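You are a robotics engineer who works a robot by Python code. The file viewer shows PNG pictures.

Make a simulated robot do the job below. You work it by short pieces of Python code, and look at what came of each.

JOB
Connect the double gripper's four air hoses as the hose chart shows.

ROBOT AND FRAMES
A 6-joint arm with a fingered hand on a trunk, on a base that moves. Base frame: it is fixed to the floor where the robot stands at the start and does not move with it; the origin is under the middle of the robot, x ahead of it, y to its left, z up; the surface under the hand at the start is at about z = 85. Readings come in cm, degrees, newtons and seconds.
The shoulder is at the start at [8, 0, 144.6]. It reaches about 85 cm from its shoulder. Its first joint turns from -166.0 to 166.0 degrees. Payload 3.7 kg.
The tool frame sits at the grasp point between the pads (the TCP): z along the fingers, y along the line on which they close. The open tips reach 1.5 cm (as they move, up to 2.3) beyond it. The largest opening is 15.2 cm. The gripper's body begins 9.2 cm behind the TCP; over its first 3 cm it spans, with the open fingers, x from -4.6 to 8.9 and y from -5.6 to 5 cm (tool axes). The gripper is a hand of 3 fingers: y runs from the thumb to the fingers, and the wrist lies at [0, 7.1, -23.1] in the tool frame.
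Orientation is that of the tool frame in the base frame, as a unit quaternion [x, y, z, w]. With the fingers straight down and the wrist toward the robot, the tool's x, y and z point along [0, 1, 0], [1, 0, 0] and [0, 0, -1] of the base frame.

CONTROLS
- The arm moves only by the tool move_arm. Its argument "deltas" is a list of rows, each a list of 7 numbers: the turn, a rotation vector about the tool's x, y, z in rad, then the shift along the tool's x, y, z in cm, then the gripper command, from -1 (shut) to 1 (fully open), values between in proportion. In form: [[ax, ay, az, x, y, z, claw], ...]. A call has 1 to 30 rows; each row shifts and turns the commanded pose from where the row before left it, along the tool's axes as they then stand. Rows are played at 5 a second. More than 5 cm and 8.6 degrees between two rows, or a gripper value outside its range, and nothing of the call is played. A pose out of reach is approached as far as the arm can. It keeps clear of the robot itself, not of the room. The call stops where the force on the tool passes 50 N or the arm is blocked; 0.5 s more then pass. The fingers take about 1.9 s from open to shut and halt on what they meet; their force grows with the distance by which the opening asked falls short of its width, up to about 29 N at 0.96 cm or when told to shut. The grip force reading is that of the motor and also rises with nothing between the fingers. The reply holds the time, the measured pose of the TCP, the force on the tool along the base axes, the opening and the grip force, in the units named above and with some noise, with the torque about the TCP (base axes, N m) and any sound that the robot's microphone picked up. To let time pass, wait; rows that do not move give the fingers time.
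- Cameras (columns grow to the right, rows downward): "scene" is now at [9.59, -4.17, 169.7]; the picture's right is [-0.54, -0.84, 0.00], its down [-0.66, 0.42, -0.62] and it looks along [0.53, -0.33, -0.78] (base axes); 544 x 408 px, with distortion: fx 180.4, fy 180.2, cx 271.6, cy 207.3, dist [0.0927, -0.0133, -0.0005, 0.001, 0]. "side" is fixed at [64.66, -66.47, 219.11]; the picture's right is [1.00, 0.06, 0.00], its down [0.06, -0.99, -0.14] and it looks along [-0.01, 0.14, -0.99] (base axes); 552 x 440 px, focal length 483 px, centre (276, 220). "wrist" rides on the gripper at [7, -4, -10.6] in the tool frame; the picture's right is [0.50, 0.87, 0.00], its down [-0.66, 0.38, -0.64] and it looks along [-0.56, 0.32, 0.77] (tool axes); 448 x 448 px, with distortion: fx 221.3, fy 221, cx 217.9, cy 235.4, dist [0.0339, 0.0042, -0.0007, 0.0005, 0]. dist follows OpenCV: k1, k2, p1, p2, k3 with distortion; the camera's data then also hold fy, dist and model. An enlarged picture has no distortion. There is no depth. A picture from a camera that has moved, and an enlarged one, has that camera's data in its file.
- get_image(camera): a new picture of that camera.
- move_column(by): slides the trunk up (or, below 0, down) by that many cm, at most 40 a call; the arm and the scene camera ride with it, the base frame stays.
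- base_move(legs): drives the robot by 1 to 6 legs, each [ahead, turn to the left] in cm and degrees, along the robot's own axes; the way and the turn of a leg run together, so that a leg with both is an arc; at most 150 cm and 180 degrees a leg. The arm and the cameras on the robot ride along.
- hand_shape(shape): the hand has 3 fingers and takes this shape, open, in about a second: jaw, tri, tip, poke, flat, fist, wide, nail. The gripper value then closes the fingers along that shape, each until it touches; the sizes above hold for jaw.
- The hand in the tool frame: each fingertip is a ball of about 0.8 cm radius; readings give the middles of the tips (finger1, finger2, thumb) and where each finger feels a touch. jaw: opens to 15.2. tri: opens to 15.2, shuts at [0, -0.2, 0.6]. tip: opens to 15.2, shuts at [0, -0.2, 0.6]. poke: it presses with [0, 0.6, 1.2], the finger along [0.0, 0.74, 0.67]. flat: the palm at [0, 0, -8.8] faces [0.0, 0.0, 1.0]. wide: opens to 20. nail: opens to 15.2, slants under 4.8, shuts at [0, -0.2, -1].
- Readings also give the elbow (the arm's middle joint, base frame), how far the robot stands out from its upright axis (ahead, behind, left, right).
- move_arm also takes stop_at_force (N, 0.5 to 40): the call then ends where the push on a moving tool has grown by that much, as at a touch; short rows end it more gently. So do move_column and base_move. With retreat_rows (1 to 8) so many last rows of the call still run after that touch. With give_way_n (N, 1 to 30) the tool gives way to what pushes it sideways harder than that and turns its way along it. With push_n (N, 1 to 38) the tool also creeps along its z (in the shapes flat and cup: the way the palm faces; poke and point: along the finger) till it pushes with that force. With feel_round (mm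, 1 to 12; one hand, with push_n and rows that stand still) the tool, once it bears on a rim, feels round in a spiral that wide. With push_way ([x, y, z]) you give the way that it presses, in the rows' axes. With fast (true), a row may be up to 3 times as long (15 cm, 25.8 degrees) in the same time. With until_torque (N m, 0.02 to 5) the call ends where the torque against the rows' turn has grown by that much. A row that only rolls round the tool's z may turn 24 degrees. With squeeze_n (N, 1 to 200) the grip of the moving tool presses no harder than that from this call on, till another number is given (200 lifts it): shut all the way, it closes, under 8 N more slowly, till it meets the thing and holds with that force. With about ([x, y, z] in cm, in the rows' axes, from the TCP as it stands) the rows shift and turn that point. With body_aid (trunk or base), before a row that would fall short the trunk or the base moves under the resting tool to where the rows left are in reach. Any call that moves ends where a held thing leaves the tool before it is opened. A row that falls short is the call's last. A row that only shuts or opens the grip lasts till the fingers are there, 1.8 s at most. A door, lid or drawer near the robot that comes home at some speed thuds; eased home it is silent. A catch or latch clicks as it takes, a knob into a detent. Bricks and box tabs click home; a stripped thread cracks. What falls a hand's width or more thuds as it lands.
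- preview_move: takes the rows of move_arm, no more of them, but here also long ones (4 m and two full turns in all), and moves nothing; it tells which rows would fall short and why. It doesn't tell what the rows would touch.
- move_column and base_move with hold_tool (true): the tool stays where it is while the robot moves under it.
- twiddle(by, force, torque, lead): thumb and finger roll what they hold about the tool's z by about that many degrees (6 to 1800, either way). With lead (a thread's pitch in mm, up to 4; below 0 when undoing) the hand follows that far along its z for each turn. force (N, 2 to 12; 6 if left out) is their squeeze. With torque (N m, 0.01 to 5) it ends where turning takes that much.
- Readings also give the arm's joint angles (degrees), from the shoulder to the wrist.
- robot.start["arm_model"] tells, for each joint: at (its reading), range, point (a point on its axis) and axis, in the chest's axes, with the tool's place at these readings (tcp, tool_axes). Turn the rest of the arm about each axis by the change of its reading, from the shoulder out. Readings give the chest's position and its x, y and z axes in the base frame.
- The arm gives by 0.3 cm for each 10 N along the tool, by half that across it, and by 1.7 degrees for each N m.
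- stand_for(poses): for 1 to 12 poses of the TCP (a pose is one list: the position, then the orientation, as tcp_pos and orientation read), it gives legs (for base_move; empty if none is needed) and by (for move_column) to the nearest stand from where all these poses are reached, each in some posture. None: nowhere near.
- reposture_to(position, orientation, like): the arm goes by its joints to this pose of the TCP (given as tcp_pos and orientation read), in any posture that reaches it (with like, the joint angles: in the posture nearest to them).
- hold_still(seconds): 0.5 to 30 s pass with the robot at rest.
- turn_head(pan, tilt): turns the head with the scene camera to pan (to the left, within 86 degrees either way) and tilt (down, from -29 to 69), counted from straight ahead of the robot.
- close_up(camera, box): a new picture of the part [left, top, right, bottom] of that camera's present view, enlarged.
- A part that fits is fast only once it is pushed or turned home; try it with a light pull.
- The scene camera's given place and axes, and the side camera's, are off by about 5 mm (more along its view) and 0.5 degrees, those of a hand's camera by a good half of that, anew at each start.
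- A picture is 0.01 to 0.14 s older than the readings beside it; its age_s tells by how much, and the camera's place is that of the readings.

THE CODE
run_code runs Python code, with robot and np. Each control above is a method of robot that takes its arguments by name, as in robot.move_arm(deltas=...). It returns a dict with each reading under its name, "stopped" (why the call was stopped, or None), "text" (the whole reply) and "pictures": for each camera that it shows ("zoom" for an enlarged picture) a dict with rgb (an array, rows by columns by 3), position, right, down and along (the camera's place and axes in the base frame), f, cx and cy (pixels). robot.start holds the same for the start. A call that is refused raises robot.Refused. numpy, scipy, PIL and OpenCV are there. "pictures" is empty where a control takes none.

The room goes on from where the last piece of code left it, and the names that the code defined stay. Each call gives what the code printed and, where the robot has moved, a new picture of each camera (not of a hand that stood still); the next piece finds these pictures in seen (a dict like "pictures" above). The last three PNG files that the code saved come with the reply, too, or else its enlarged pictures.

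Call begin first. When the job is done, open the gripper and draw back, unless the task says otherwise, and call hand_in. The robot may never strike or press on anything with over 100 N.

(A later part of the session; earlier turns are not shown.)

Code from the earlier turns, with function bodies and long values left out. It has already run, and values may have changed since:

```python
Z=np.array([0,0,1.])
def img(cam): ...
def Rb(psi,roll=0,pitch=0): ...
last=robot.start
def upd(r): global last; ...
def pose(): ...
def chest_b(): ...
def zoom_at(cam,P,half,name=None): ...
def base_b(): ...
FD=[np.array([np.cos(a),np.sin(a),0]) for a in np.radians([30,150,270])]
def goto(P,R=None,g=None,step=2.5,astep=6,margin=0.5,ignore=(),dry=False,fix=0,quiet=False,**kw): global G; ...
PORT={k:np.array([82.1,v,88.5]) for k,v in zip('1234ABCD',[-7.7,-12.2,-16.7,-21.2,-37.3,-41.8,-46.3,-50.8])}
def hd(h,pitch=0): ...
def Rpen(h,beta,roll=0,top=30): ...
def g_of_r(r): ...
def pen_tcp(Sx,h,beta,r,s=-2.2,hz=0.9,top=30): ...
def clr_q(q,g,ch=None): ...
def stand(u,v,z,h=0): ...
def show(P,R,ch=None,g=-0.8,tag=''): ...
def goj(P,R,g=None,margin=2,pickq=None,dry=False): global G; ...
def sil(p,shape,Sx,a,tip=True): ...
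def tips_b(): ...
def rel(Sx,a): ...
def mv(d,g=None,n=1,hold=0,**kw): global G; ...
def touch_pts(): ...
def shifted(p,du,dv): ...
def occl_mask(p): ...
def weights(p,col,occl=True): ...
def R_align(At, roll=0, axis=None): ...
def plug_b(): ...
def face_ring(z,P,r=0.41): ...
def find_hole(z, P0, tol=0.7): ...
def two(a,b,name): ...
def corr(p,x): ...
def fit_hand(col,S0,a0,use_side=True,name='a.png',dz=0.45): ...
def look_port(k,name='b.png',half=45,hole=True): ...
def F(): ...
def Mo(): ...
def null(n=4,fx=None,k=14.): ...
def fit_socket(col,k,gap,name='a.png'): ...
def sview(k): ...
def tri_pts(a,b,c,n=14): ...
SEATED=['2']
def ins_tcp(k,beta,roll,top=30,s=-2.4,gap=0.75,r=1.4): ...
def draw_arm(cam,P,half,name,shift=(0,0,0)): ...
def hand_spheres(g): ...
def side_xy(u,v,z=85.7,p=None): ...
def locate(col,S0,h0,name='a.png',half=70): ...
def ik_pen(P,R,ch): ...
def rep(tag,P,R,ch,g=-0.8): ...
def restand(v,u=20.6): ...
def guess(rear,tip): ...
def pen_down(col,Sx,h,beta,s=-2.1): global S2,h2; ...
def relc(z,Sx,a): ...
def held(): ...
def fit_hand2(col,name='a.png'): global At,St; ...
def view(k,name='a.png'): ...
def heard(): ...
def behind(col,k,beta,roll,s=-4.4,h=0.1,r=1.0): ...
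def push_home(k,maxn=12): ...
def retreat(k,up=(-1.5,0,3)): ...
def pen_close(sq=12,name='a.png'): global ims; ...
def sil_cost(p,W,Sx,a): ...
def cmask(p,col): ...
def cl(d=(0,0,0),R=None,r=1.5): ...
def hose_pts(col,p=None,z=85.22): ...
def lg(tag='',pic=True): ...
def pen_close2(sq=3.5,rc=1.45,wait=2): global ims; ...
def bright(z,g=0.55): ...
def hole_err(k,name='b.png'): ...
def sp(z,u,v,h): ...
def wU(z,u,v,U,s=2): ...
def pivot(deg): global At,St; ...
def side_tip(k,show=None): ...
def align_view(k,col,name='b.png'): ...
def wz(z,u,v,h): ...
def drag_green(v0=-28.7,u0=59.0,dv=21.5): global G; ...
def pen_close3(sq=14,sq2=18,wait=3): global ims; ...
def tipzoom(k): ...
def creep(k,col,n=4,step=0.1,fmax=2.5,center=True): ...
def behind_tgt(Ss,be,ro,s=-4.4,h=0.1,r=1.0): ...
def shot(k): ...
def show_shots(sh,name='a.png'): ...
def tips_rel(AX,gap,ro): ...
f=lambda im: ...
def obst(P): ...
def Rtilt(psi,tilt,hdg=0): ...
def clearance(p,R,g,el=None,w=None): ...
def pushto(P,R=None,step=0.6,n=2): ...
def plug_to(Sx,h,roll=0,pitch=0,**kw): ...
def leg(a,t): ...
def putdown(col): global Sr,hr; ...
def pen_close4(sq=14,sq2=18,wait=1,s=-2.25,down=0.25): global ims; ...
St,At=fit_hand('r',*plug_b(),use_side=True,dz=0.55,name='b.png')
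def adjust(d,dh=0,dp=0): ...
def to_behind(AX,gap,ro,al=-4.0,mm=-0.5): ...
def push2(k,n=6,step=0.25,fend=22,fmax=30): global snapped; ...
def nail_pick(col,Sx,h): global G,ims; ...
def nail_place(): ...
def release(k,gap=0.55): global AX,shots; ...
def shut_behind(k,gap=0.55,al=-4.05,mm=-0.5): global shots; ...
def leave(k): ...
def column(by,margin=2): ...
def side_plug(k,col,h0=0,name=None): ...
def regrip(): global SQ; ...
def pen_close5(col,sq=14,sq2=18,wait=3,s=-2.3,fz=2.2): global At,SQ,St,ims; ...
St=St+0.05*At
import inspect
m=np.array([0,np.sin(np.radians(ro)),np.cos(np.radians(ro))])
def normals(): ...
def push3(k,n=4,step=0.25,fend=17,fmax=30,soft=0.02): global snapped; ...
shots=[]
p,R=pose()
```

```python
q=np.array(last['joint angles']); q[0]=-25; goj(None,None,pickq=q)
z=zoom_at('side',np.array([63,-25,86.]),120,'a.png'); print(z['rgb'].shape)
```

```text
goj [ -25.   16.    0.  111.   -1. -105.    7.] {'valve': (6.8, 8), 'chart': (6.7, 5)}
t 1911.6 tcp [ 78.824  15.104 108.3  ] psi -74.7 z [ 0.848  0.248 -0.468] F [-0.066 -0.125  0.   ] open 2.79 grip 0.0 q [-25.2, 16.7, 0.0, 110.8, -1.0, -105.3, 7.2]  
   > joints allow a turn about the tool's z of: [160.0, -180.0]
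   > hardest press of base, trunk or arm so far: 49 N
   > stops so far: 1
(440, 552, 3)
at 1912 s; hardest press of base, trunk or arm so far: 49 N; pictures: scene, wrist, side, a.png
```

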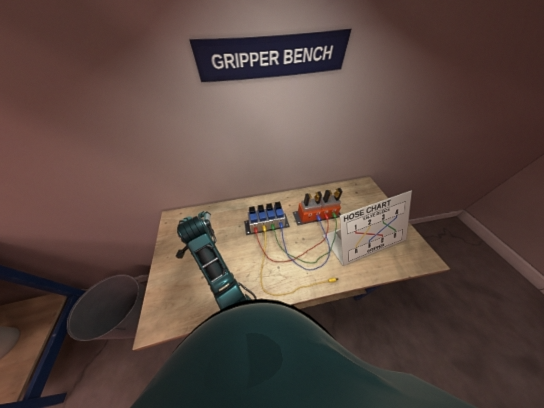

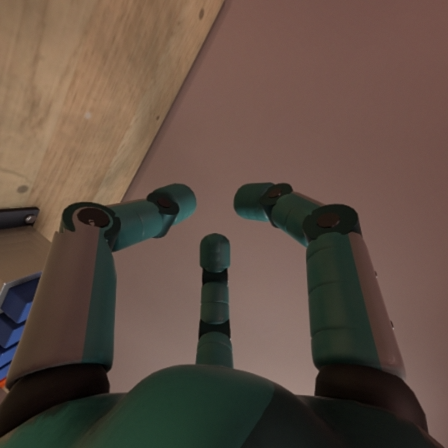

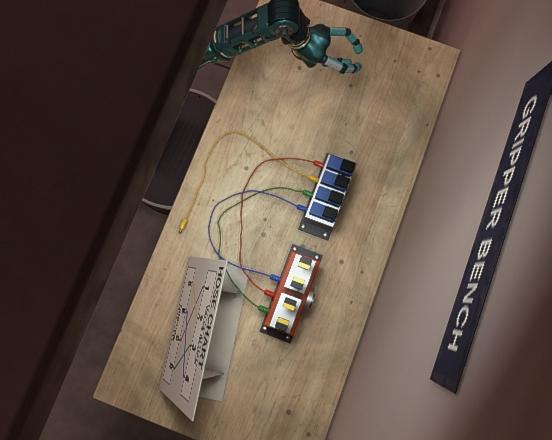

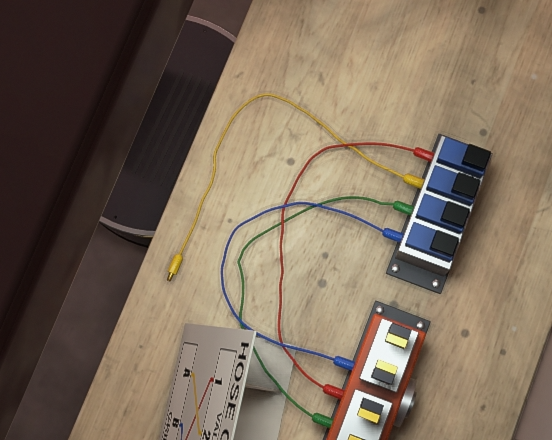

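```python
z=zoom_at('side',np.array([50.5,-36,86.]),14,'a.png')
S=img('side'); Sg,hg=guess((185.5,220.5),(180.3,233.3))
C=Sg-1.5*hd(hg); gN=g_of_r(2.75)
for u in (21,16,11,6):
  for zc in (136,142):
    ch=stand(u,-3.3,zc,-2.7)
    for psi in (hg-2,hg+178):
        show(np.array([C[0],C[1],85.6]),Rb(psi),ch,gN,tag='u%d z%d psi%.0f'%(u,zc,psi))
```

```text
guess [ 50.667 -37.548  85.68 ] -89.98631798125072
u21 z136 psi-92 none
u21 z136 psi88 [ 63.  10.   0. 100.  35. -90. 123.] {'table': (-0.8, 4), 'chart': (3.7, 15)}
u21 z142 psi-92 none
u21 z142 psi88 [ 63.   9.   0.  88.  36. -79. 115.] {'table': (-0.8, 4), 'chart': (3.7, 15)}
u16 z136 psi-92 none
u16 z136 psi88 [ 56.  14.   0.  94.  33. -85. 127.] {'table': (-0.8, 4), 'chart': (3.7, 15)}
u16 z142 psi-92 [  41.   33.    0.   51.  -28. -113.  -46.] {'table': (-0.8, 8), 'chart': (3.4, 6)}
u16 z142 psi88 [ 56.  13.   0.  82.  34. -74. 120.] {'table': (-0.8, 4), 'chart': (3.7, 15)}
u11 z136 psi-92 none
u11 z136 psi88 [ 50.  19.   0.  87.  30. -80. 131.] {'table': (-0.8, 4), 'chart': (3.7, 15)}
u11 z142 psi-92 [  37.   48.    0.   19.  -24. -100.  -35.] {'table': (-0.8, 8), 'chart': (3.4, 6)}
u11 z142 psi88 [ 50.  18.   0.  75.  32. -68. 124.] {'table': (-0.8, 4), 'chart': (3.7, 15)}
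u6 z136 psi-92 none
u6 z136 psi88 [ 45.  25.   0.  78.  28. -74. 134.] {'table': (-0.8, 0), 'chart': (3.7, 15)}
u6 z142 psi-92 none
u6 z142 psi88 [ 45.  25.   0.  64.  31. -62. 127.] {'table': (-0.8, 0), 'chart': (3.7, 15)}
at 1912 s; hardest press of base, trunk or arm so far: 49 N; pictures: a.png
```

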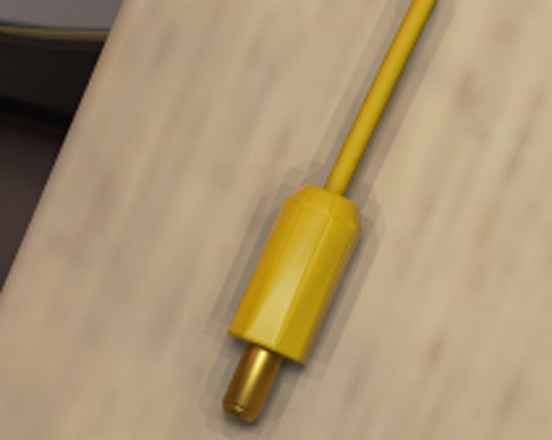

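```python
for zc in (136,140):
    ch=stand(21.26,-3.3,zc,-2.7)
    for psi in (130,145,160,175,-20):
        show(np.array([72.5,-28.5,85.6]),Rb(psi),ch,gN,tag='place z%d psi%.0f'%(zc,psi))
for u,zc in ((21.26,146),(21.26,149),(18,146),(15,145)):
    ch=stand(u,-3.3,zc,-2.7)
    for dz in (0,4): show(np.array([C[0],C[1],85.6+dz]),Rb(-92),ch,gN,tag='pick u%d z%d dz%d'%(u,zc,dz))
print(last['trunk travel left (down, up)'])
```

```text
place z136 psi130 [ 35.  33.   0.  63.  39. -87. 103.] {'table': (-0.8, 4), 'grip': (0.7, 15), 'chart': (3.7, 14), 'plugs': (3.0, 10)}
place z136 psi145 [ 35.  37.   0.  55.  40. -94.  89.] {'table': (-0.8, 4), 'grip': (2.7, 15), 'chart': (2.3, 14), 'plugs': (2.7, 10)}
place z136 psi160 [  35.   42.    0.   46.   38. -100.   75.] {'table': (-0.8, 4), 'valve': (2.9, 15), 'chart': (1.5, 14), 'plugs': (3.1, 10)}
place z136 psi175 [  34.   48.    0.   33.   34. -103.   60.] {'table': (-0.8, 8), 'valve': (1.1, 15), 'chart': (1.7, 14)}
place z136 psi-20 [ 19.  36.   0.  58. -40. -92. -94.] {'table': (-0.8, 0)}
place z140 psi130 [ 35.  34.   0.  53.  40. -80.  97.] {'table': (-0.8, 4), 'grip': (0.7, 15), 'chart': (3.7, 14), 'plugs': (3.0, 10)}
place z140 psi145 [ 35.  39.   0.  43.  40. -86.  83.] {'table': (-0.8, 4), 'grip': (2.7, 15), 'chart': (2.3, 14), 'plugs': (2.7, 10)}
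place z140 psi160 [ 35.  47.   0.  26.  38. -88.  66.] {'table': (-0.8, 4), 'valve': (2.9, 15), 'chart': (1.5, 14), 'plugs': (3.1, 10)}
place z140 psi175 none
place z140 psi-20 [ 19.  37.   0.  46. -40. -84. -87.] {'table': (-0.8, 0)}
pick u21 z146 dz0 [  46.   26.    0.   53.  -29. -107.  -49.] {'table': (-0.8, 8), 'chart': (3.4, 6)}
pick u21 z146 dz4 none
pick u21 z149 dz0 [ 46.  30.   0.  39. -28. -98. -44.] {'table': (-0.8, 8), 'chart': (3.4, 6)}
pick u21 z149 dz4 [  46.   26.    0.   57.  -30. -109.  -50.] {'table': (3.2, 8)}
pick u18 z146 dz0 [  43.   32.    0.   42.  -27. -104.  -43.] {'table': (-0.8, 8), 'chart': (3.4, 6)}
pick u18 z146 dz4 [  43.   29.    0.   57.  -29. -114.  -49.] {'table': (3.2, 8)}
pick u15 z145 dz0 [  40.   39.    0.   32.  -26. -102.  -39.] {'table': (-0.8, 8), 'chart': (3.4, 6)}
pick u15 z145 dz4 [  40.   34.    0.   51.  -28. -114.  -46.] {'table': (3.2, 8)}
[-80.1, 3.9]
at 1912 s; hardest press of base, trunk or arm so far: 49 N; pictures: none, as the robot has not moved
```

```python
upd(robot.hand_shape(shape='nail')); G=1; mv([0,0,0],g_of_r(2.75),hold=5)
column(-1.5)
goj(np.array([C[0]+3,C[1]+10,98.]),Rb(88))
goto(np.array([C[0],C[1]+0.5,89.5]),Rb(88),margin=1.5,step=2)
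Sr,hr=locate('y',Sg,hg,'a.png')
```

```text
chest [ 21.2  -3.3 142.6] tcp [ 78.831  15.116 106.82 ] None
  goj [ 49.   2.   0. 123.  30. -96. 141.] {'valve': (6.1, 8)}
t 1923.1 tcp [ 53.82  -26.316  97.76 ] psi 87.9 z [ 0.007  0.002 -1.   ] F [ 0.316 -0.006 -0.2  ] open 3.97 grip 0.0 q [49.5, 2.2, 0.0, 122.9, 30.2, -95.7, 140.9]  
   > joints allow a turn about the tool's z of: [30.0, -30.0]
   > hardest press of base, trunk or arm so far: 49 N
   > stops so far: 1
  check: ikerr 0.00 qend [ 63.   8.   0.  96.  35. -85. 119.] {'table': (3.1, 0), 'chart': (5.6, 15)}
t 1925.1 tcp [ 50.669 -35.467  89.6  ] psi 88.1 z [-0.006 -0.001 -1.   ] F [-0.299 -0.722  0.8  ] open 3.97 grip 0.1 q [62.6, 8.5, 0.0, 96.4, 35.0, -85.5, 119.9]  
   > joints allow a turn about the tool's z of: [40.0, -50.0]
   > hardest press of base, trunk or arm so far: 49 N
   > stops so far: 1
plug shoulder [ 50.567 -37.07   85.68 ] heading -89.9 fill 1.22
at 1926 s; hardest press of base, trunk or arm so far: 49 N; pictures: scene, wrist, side, a.png
```

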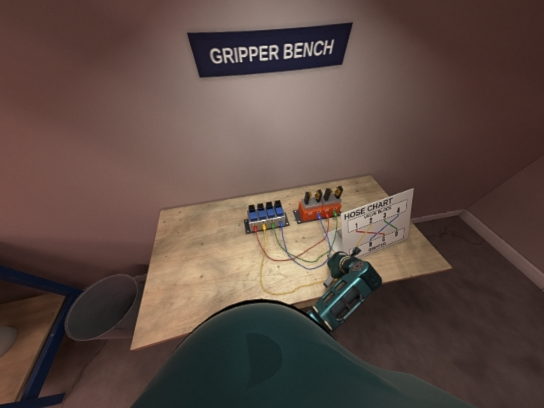

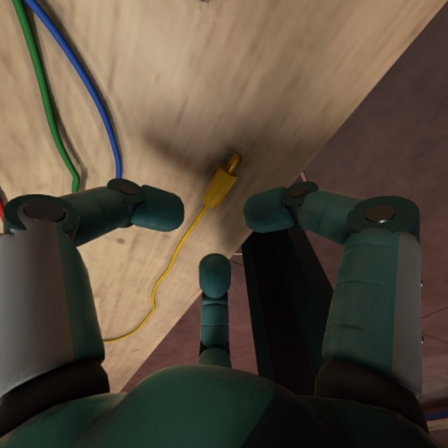

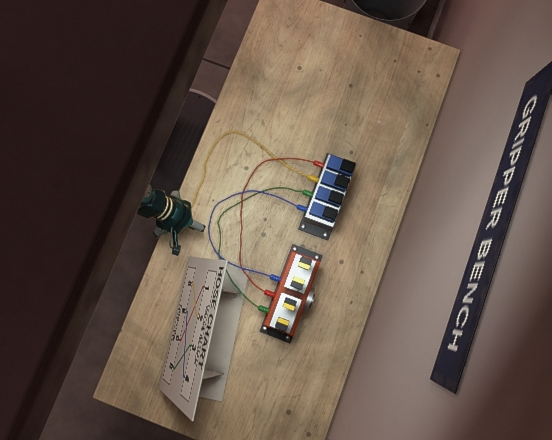

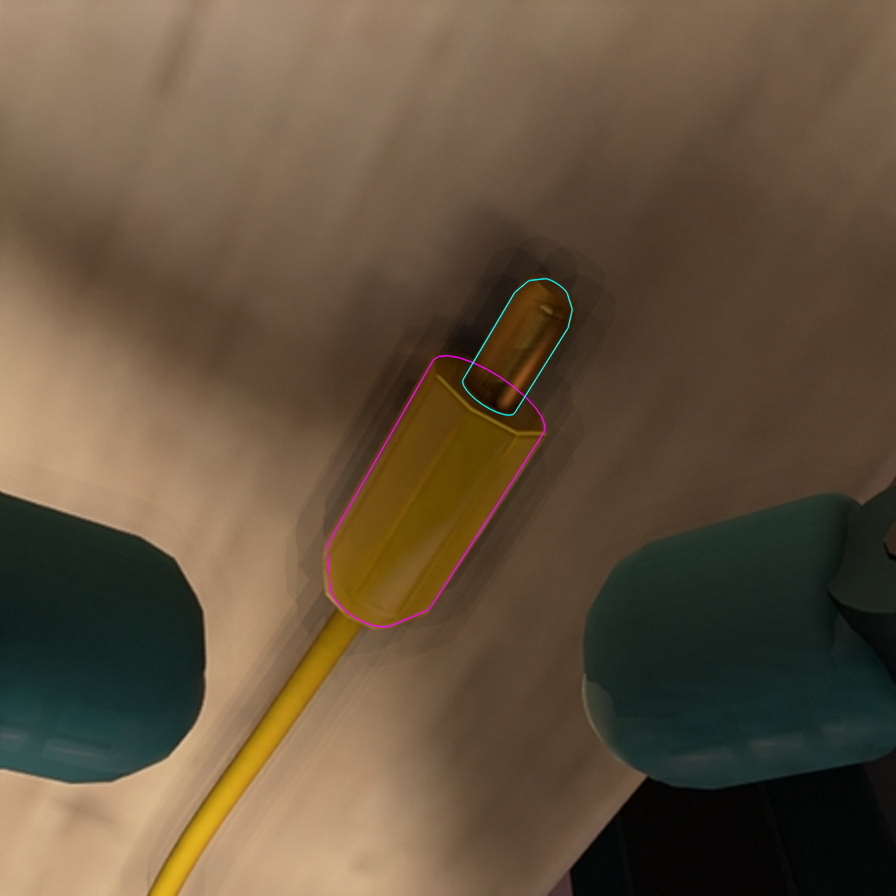

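```python
nail_pick('y',Sr,hr)
```

```text
True [ 50.191 -35.679  84.9  ] [ 0.113 -0.698  1.7  ]
down r [2.78 2.75 2.78] z [-0.98 -1.04 -0.96] open 3.91 grip 0.0 F [ 0.1 -0.7  1.7] [[2.15, 0.97, -0.19], [-2.19, 1.02, -0.26], [-0.05, -2.76, -0.21]] sep 4.34 tipsep 4.78
shut r [1.48 1.44 1.82] z [-1.19 -1.13 -1.11] open 1.79 grip 5.9 F [0.3 0.1 2.5] [[1.11, 0.18, -1.12], [-1.02, 0.25, -0.99], [0.08, -1.49, -0.88]] sep 2.06 tipsep 2.86
up r [1.31 1.35 1.74] z [-1.15 -1.02 -1.  ] open 1.48 grip 3.7 F [0.1 0.  0. ] [[1.03, 0.15, -1.08], [-1.0, 0.06, -1.03], [0.05, -1.25, -0.94]] sep 1.68 tipsep 2.73
sq r [1.15 1.38 1.77] z [-1.1  -1.08 -1.  ] open 1.4 grip 8.5 F [ 0.2 -0.1 -0. ] [[0.9, -0.01, -0.85], [-0.91, -0.01, -1.0], [0.13, -1.16, -0.99]] sep 1.55 tipsep 2.82
at 1933 s; hardest press of base, trunk or arm so far: 49 N; pictures: scene, wrist, side, a.png
```

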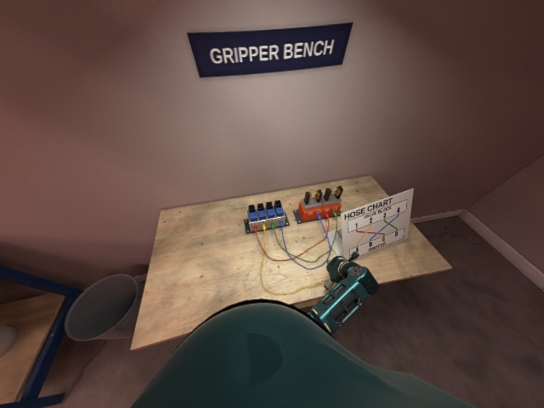

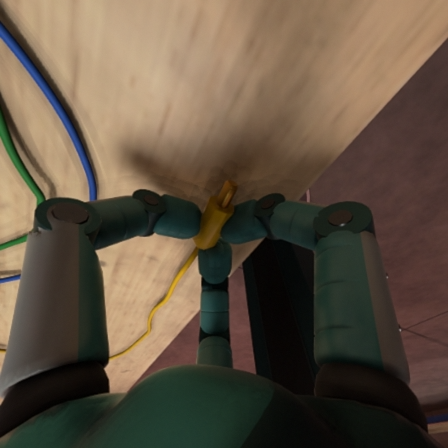

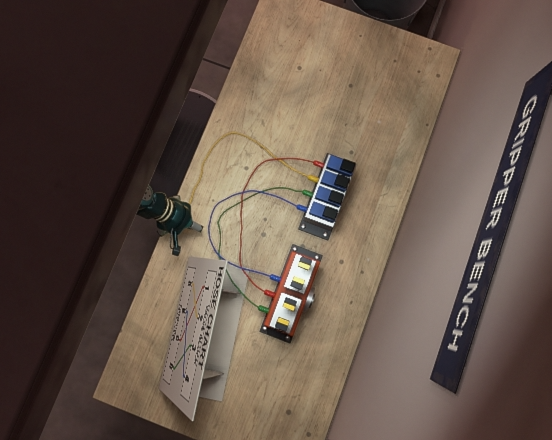

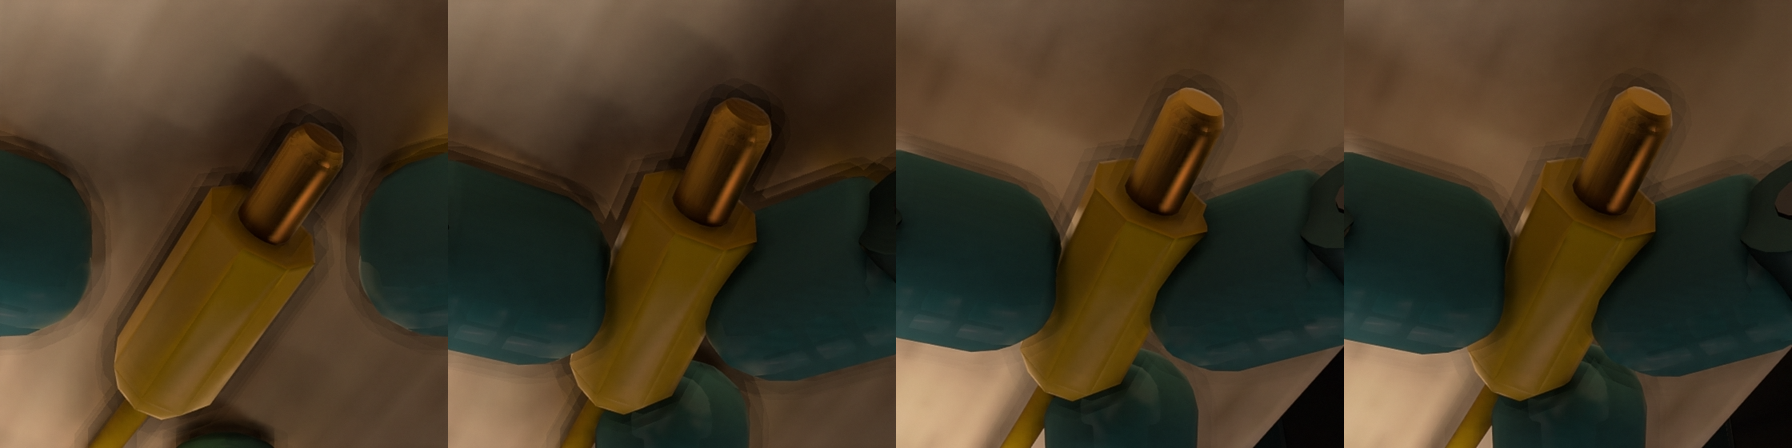

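```python
goto(np.array([53,-31,89.]),Rb(98),step=1.2,astep=4,ignore=('table',),margin=1.5,quiet=True); print(touch_pts())
goto(np.array([60,-27,90.]),Rb(120),step=1.2,astep=4,margin=1.5,quiet=True); print(touch_pts(),last['joint angles'])
upd(robot.move_column(by=-4.5,hold_tool=True)); print(pose()[0],chest_b()[0],touch_pts())
goto(np.array([72.2,-27.8,89.]),Rb(152),step=1.2,astep=4,margin=1.5,dry=True)
```

```text
[[0.9, -0.05, -0.97], [-0.87, 0.13, -0.97], [0.18, -1.18, -1.05]]
[[0.88, 0.02, -0.88], [-0.86, 0.14, -1.04], [0.06, -1.12, -1.02]] [44.8, 11.6, 0.0, 93.0, 38.9, -93.2, 109.1]
[ 59.935 -27.218  90.02 ] [ 21.296  -3.338 138.28 ] [[0.91, 0.0, -0.88], [-0.91, 0.16, -0.96], [0.05, -1.15, -0.96]]
  check: ikerr 0.00 qend [  35.   37.    0.   58.   40. -100.   86.] {'table': (2.6, 0), 'valve': (4.7, 15), 'grip': (5.3, 15), 'chart': (3.2, 14), 'plugs': (4.4, 10)}
at 1938 s; hardest press of base, trunk or arm so far: 49 N; pictures: scene, wrist, side
```

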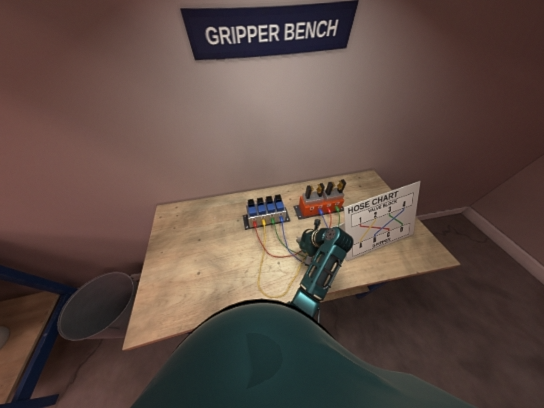

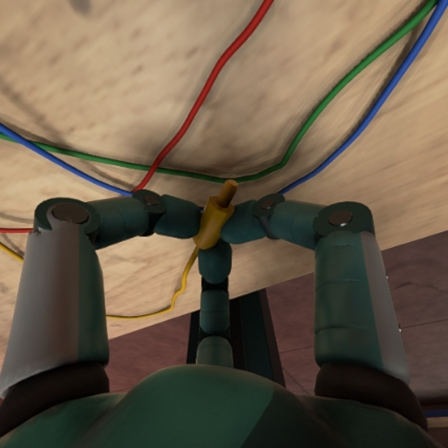

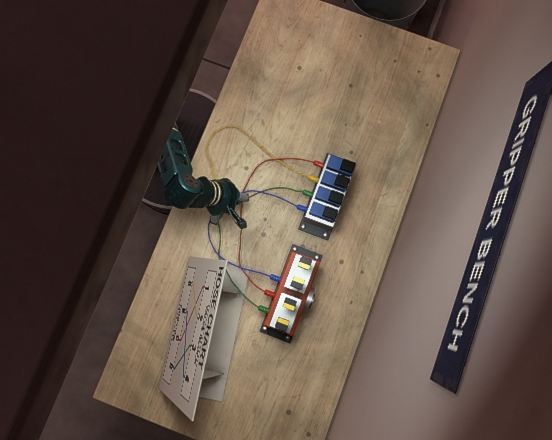

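```python
goto(np.array([72.2,-27.8,89.]),Rb(152),step=1.2,astep=4,margin=1.5,quiet=True); print(touch_pts())
goto(np.array([72.4,-27.8,86.6]),Rb(154),step=0.8,astep=4,margin=1.2,ignore=('table',)); print(touch_pts())
```

```text
[[0.93, 0.02, -0.88], [-0.93, 0.08, -0.97], [0.04, -1.24, -0.98]]
  check: ikerr 0.00 qend [ 35.  39.   0.  49.  39. -96.  80.] {'table': (0.2, 0), 'valve': (3.3, 15), 'grip': (4.9, 15), 'chart': (2.5, 14), 'plugs': (3.5, 10)}
t 1941.9 tcp [ 72.308 -27.868  86.69 ] psi 154.1 z [-0.006  0.    -1.   ] F [0.418 0.34  0.3  ] open 1.39 grip 8.6 q [34.5, 39.2, 0.0, 49.0, 39.1, -96.1, 80.2]  
   > touch: [[0.86, 0.02, -0.93], [-0.87, 0.07, -0.96], [0.05, -1.23, -1.01]]
   > joints allow a turn about the tool's z of: [80.0, -30.0]
   > hardest press of base, trunk or arm so far: 49 N
   > stops so far: 1
[[0.86, 0.02, -0.93], [-0.87, 0.07, -0.96], [0.05, -1.23, -1.01]]
at 1942 s; hardest press of base, trunk or arm so far: 49 N; pictures: scene, wrist, side
```

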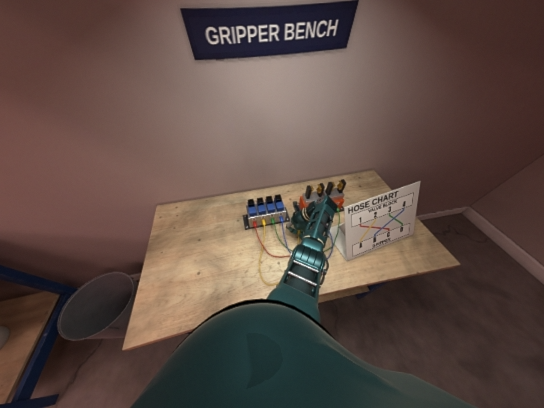

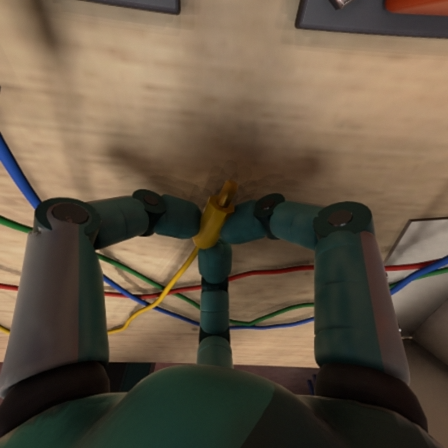

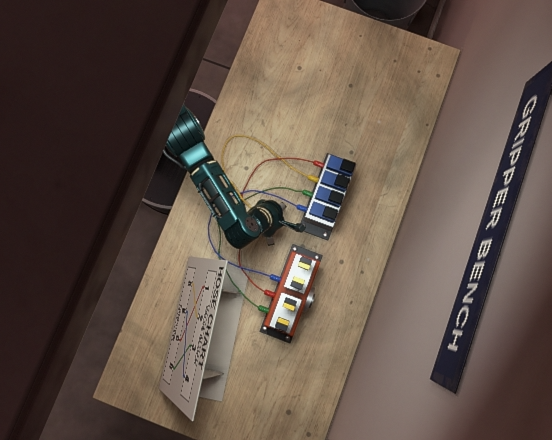

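```python
nail_place(); p,R=pose(); Sr,hr=locate('y',np.array([p[0]+1.3,p[1]-0.6,85.68]),-24,'a.png')
```

```text
True [ 72.143 -27.741  84.9  ] [-0.25   0.131  0.8  ]
plug shoulder [ 74.055 -27.987  85.68 ] heading -18.7 fill 1.21
at 1949 s; hardest press of base, trunk or arm so far: 49 N; pictures: scene, wrist, side, a.png
```

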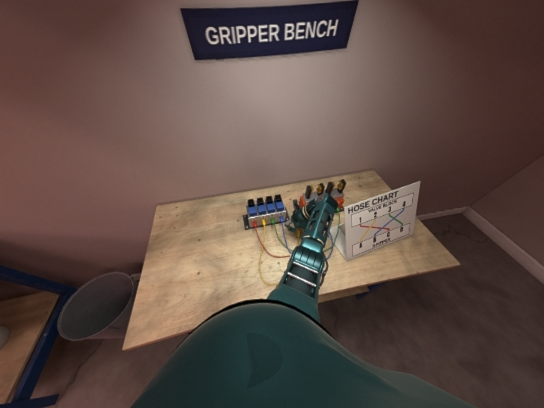

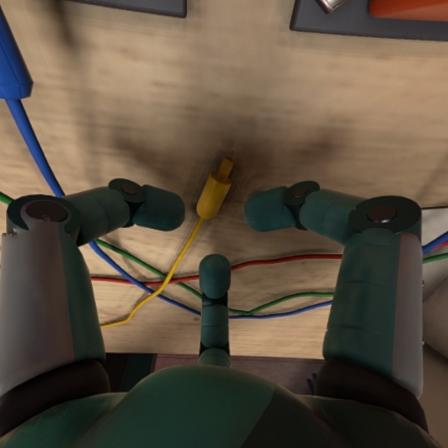

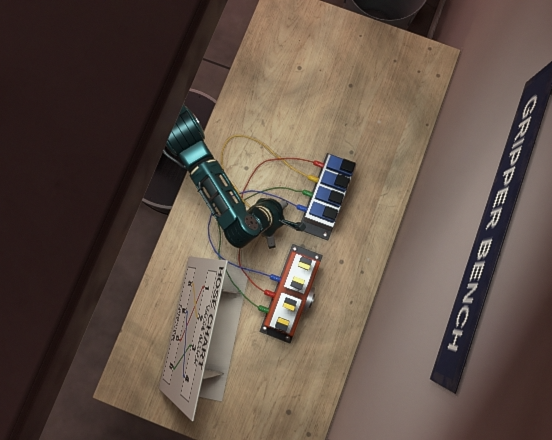

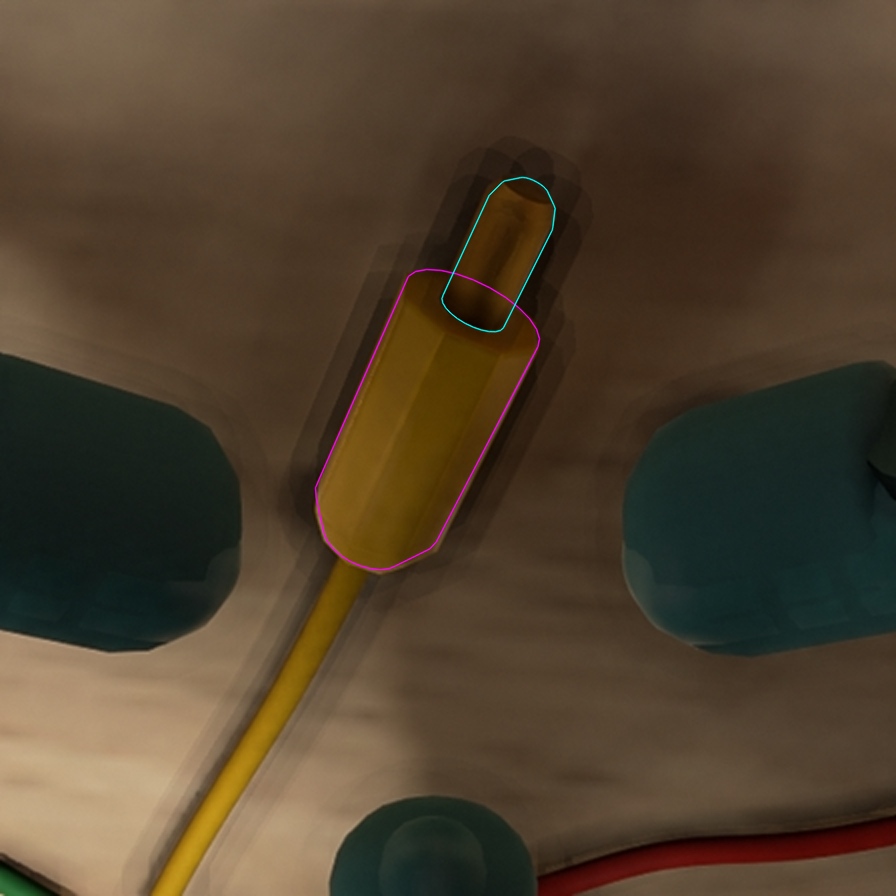

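```python
p,R=pose(); goto(p+[-1,1,3],quiet=True,margin=1.5); goto(p+[-3,4,8],Rb(140),margin=1.5)
ch=chest_b()
rep('pick',pen_tcp(Sr,hr,46,1.9,-2.3),Rpen(hr,46),ch,g_of_r(2.9))
St0=np.array([0.35,0.3,2.35]); At0=np.cos(np.radians(46))*Z+np.sin(np.radians(46))*FD[0]
print(St,At)
for r_ in (10,20,30,40,47):
    Ri=R_align(At,r_,hd(0))
    for dx in (-2.6,-0.5): rep('A roll %d dx %.1f'%(r_,dx),PORT['A']+[dx,0.4,0]-Ri@St,Ri,ch,g_of_r(2.25))
```

```text
check: ikerr 0.00 qend [  33.   28.    0.   91.   43. -109.  112.] {'plugs': (5.4, 9)}
t 1950.6 tcp [ 69.209 -23.534  95.8  ] psi 140.2 z [-0.    -0.002 -1.   ] F [-0.405  0.293  0.4  ] open 3.95 grip 0.0 q [32.7, 27.4, 0.0, 90.8, 42.4, -108.6, 111.9]  
   > joints allow a turn about the tool's z of: [60.0, -10.0]
   > hardest press of base, trunk or arm so far: 49 N
   > stops so far: 1
   pick (array([ 39.,  13.,   0.,  85.,  39., -93.,  27.]), {'table': (-0.2, 8)})
[0.419 0.429 2.369] [0.607 0.315 0.73 ]
   A roll 10 dx -2.6 (array([ 43.,  32.,   0.,  64.,  32., -97.,   3.]), {'chart': (2.1, 14), 'plugs': (2.3, 4)})
   A roll 10 dx -0.5 (array([ 42.,  35.,   0.,  58.,  32., -94.,   3.]), {'chart': (0.6, 14), 'plugs': (1.4, 5)})
   A roll 20 dx -2.6 (array([ 40.,  27.,   0.,  73.,  24., -93.,   3.]), {'table': (3.5, 9), 'plugs': (2.4, 4)})
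   A roll 20 dx -0.5 (array([ 38.,  30.,   0.,  68.,  24., -90.,   4.]), {'table': (3.5, 9), 'chart': (3.5, 14), 'plugs': (1.8, 4)})
   A roll 30 dx -2.6 (array([ 37.,  22.,   0.,  79.,  16., -87.,   3.]), {'table': (2.9, 9), 'plugs': (2.6, 4)})
   A roll 30 dx -0.5 (array([ 35.,  25.,   0.,  74.,  16., -85.,   4.]), {'table': (2.9, 9), 'plugs': (2.0, 4)})
   A roll 40 dx -2.6 (array([ 33.,  18.,   0.,  82.,   8., -80.,   4.]), {'table': (2.3, 9), 'plugs': (2.8, 4)})
   A roll 40 dx -0.5 (array([ 32.,  22.,   0.,  77.,   7., -78.,   5.]), {'table': (2.3, 9), 'plugs': (2.2, 4)})
   A roll 47 dx -2.6 (array([ 31.,  16.,   0.,  83.,   1., -75.,   5.]), {'table': (2.0, 9), 'plugs': (3.0, 4)})
   A roll 47 dx -0.5 (array([ 29.,  19.,   0.,  78.,   1., -73.,   6.]), {'table': (2.0, 9), 'plugs': (2.4, 4)})
at 1951 s; hardest press of base, trunk or arm so far: 49 N; pictures: scene, wrist, side
```

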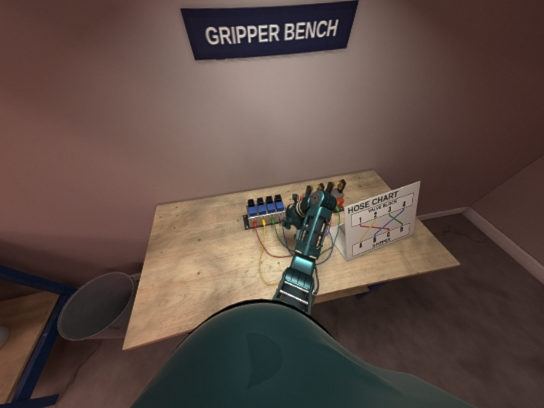

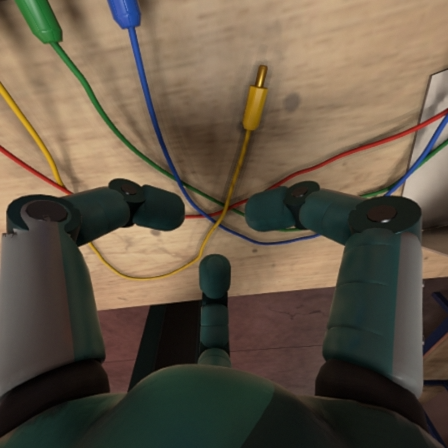

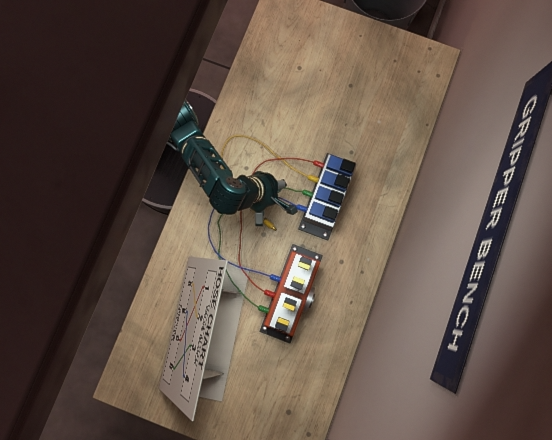

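```python
print({k:round(v[0],1) for k,v in clr_q(last['joint angles'],1).items()})
assert min(v[0] for v in clr_q(last['joint angles'],1).values())>1.5
upd(robot.hand_shape(shape='jaw')); G=1; mv([0,0,0],g_of_r(2.9),hold=5)
goj(None,None,pickq=ik_pen(pen_tcp(Sr,hr,46,1.9,-2.3)+[0,0,8],Rpen(hr,46),chest_b()))
pen_down('y',Sr,hr,46,s=-2.3)
```

```text
{'table': 9.4, 'valve': 6.4, 'grip': 9.0, 'chart': 11.4, 'wall': 28.5, 'rib': 15.8, 'plugs': 5.0, 'arm-table': 18.1}
  goj [  39.   15.    0.   99.   41. -106.   38.] {'table': (7.1, 4), 'plugs': (6.5, 8)}
t 1957.5 tcp [ 72.049 -27.373  95.04 ] psi -160.1 z [ 0.656 -0.224 -0.721] F [ 0.013  0.632 -0.5  ] open 4.18 grip 0.0 q [39.0, 15.5, 0.0, 99.0, 40.8, -105.5, 38.2]  
   > joints allow a turn about the tool's z of: [120.0, -210.0]
   > hardest press of base, trunk or arm so far: 49 N
   > stops so far: 1
plug shoulder [ 74.086 -28.204  85.68 ] heading -18.0 fill 0.91
plug shoulder [ 74.045 -28.189  85.68 ] heading -17.8 fill 0.80
stopped
plug shoulder [ 73.879 -27.915  85.68 ] heading -18.5 fill 1.05
tips rel [[0.18, -0.24, 2.72], [-2.31, -2.24, 0.35], [-2.34, 1.75, 0.27]] [None, None, [-0.51, -2.43, 1.66]] [ 0.54  -0.219  1.81 ]
at 1964 s; hardest press of base, trunk or arm so far: 49 N; pictures: scene, wrist, side, a.png
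```

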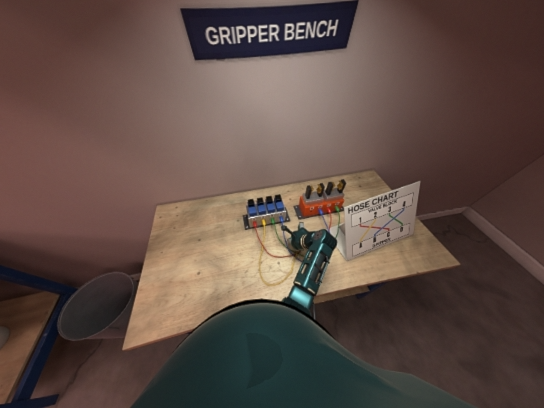

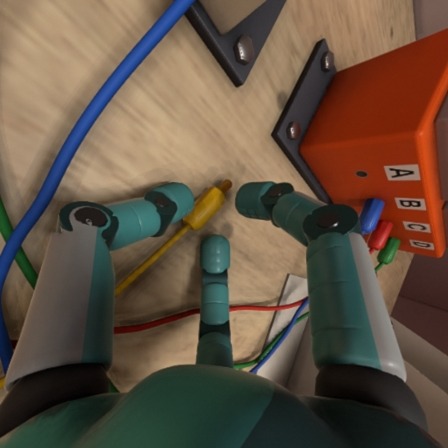

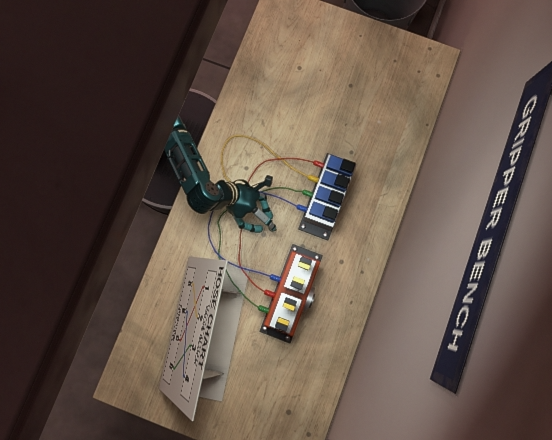

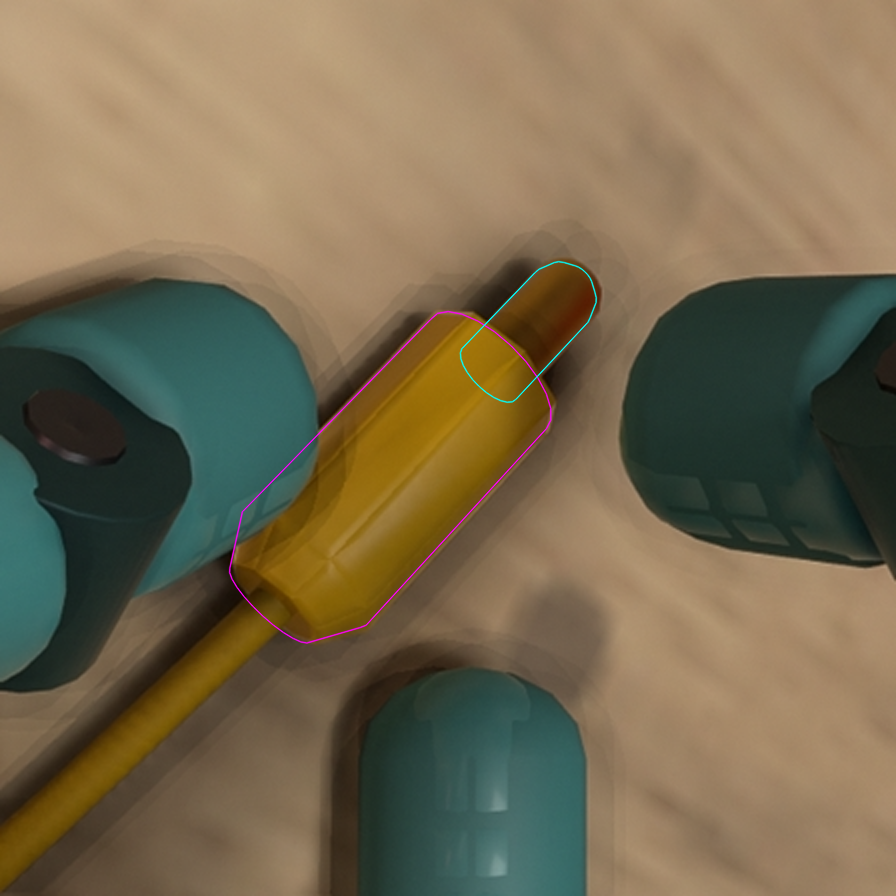

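```python
pen_close5('y',s=-2.2)
```

```text
plug shoulder [ 73.891 -27.927  85.67 ] heading -18.6 fill 1.05
[[0.17, -0.23, 2.73], [-2.32, -2.24, 0.36], [-2.36, 1.76, 0.28]]
a0 r [1.78 1.86 1.7 ] z [0.56 0.63 0.57] open 1.98 grip 0.0 F [-0.2  0.1  1.3] [None, None, [-0.56, -1.93, 1.48]] sep 0.00 tipsep 3.13
a1 r [1.15 1.67 1.64] z [0.47 0.51 0.49] open 1.83 grip 3.3 F [-0.   0.2  0.2] [None, [-1.01, 0.13, 0.64], [-0.37, -1.0, 0.62]] sep 1.30 tipsep 2.89
extra steps 1
a r [0.86 1.53 1.48] z [0.19 0.51 0.47] open 1.71 grip 5.6 F [0.7 0.7 3. ] [None, [-0.96, 0.15, 0.49], [-0.43, -1.12, 0.94]] sep 1.45 tipsep 2.66
shut r [0.26 1.23 1.38] z [0.   0.32 0.51] open 1.55 grip 14.2 F [-0.   0.2  4.7] [[-0.03, -0.01, 0.69], [-1.08, 0.23, 0.61], [-0.4, -1.0, 0.57]] sep 1.41 tipsep 2.32
sq2 r [0.05 1.19 1.19] z [-0.2   0.37  0.4 ] open 1.53 grip 17.9 F [-0.3 -0.   6.8] [None, [-1.09, 0.08, 0.87], [-0.28, -0.88, 0.63]] sep 1.28 tipsep 2.03
up r [0.47 1.15 1.19] z [0.01 0.44 0.4 ] open 1.62 grip 7.9 F [ 0.1  0.1 -0.5] [None, [-0.83, 0.01, 1.07], [-0.41, -0.96, 0.92]] sep 1.07 tipsep 2.02
 r [0.47 1.15 1.19] z [0.01 0.44 0.4 ] open 1.63 grip 7.8 F [ 0.1 -0.2 -0.3] [None, [-0.97, 0.11, 1.16], [-0.3, -1.0, 0.97]] sep 1.31 tipsep 2.02
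 r [0.47 1.15 1.19] z [0.01 0.44 0.4 ] open 1.63 grip 8.0 F [-0.3  0.1  0.1] [None, [-0.93, 0.12, 1.08], [-0.37, -1.01, 0.86]] sep 1.28 tipsep 2.02
 r [0.47 1.15 1.19] z [0.01 0.44 0.4 ] open 1.63 grip 7.9 F [-0.4  0.   0.2] [None, [-0.94, 0.03, 1.09], [-0.4, -1.04, 1.01]] sep 1.20 tipsep 2.02
in hand: S [ 74.046 -27.78   86.692] heading -13.1 pitch 0.4 tool S [ 0.4   -0.054  2.414] a [0.67  0.288 0.685] shift [-0.144  0.09 ]
   tips rel [[-1.56, -0.08, 1.85], [-2.11, -1.06, 0.81], [-1.97, 0.95, 0.84]]
beta 46.79780719299592
at 1981 s; hardest press of base, trunk or arm so far: 49 N; pictures: scene, wrist, side, a.png, b.png
```

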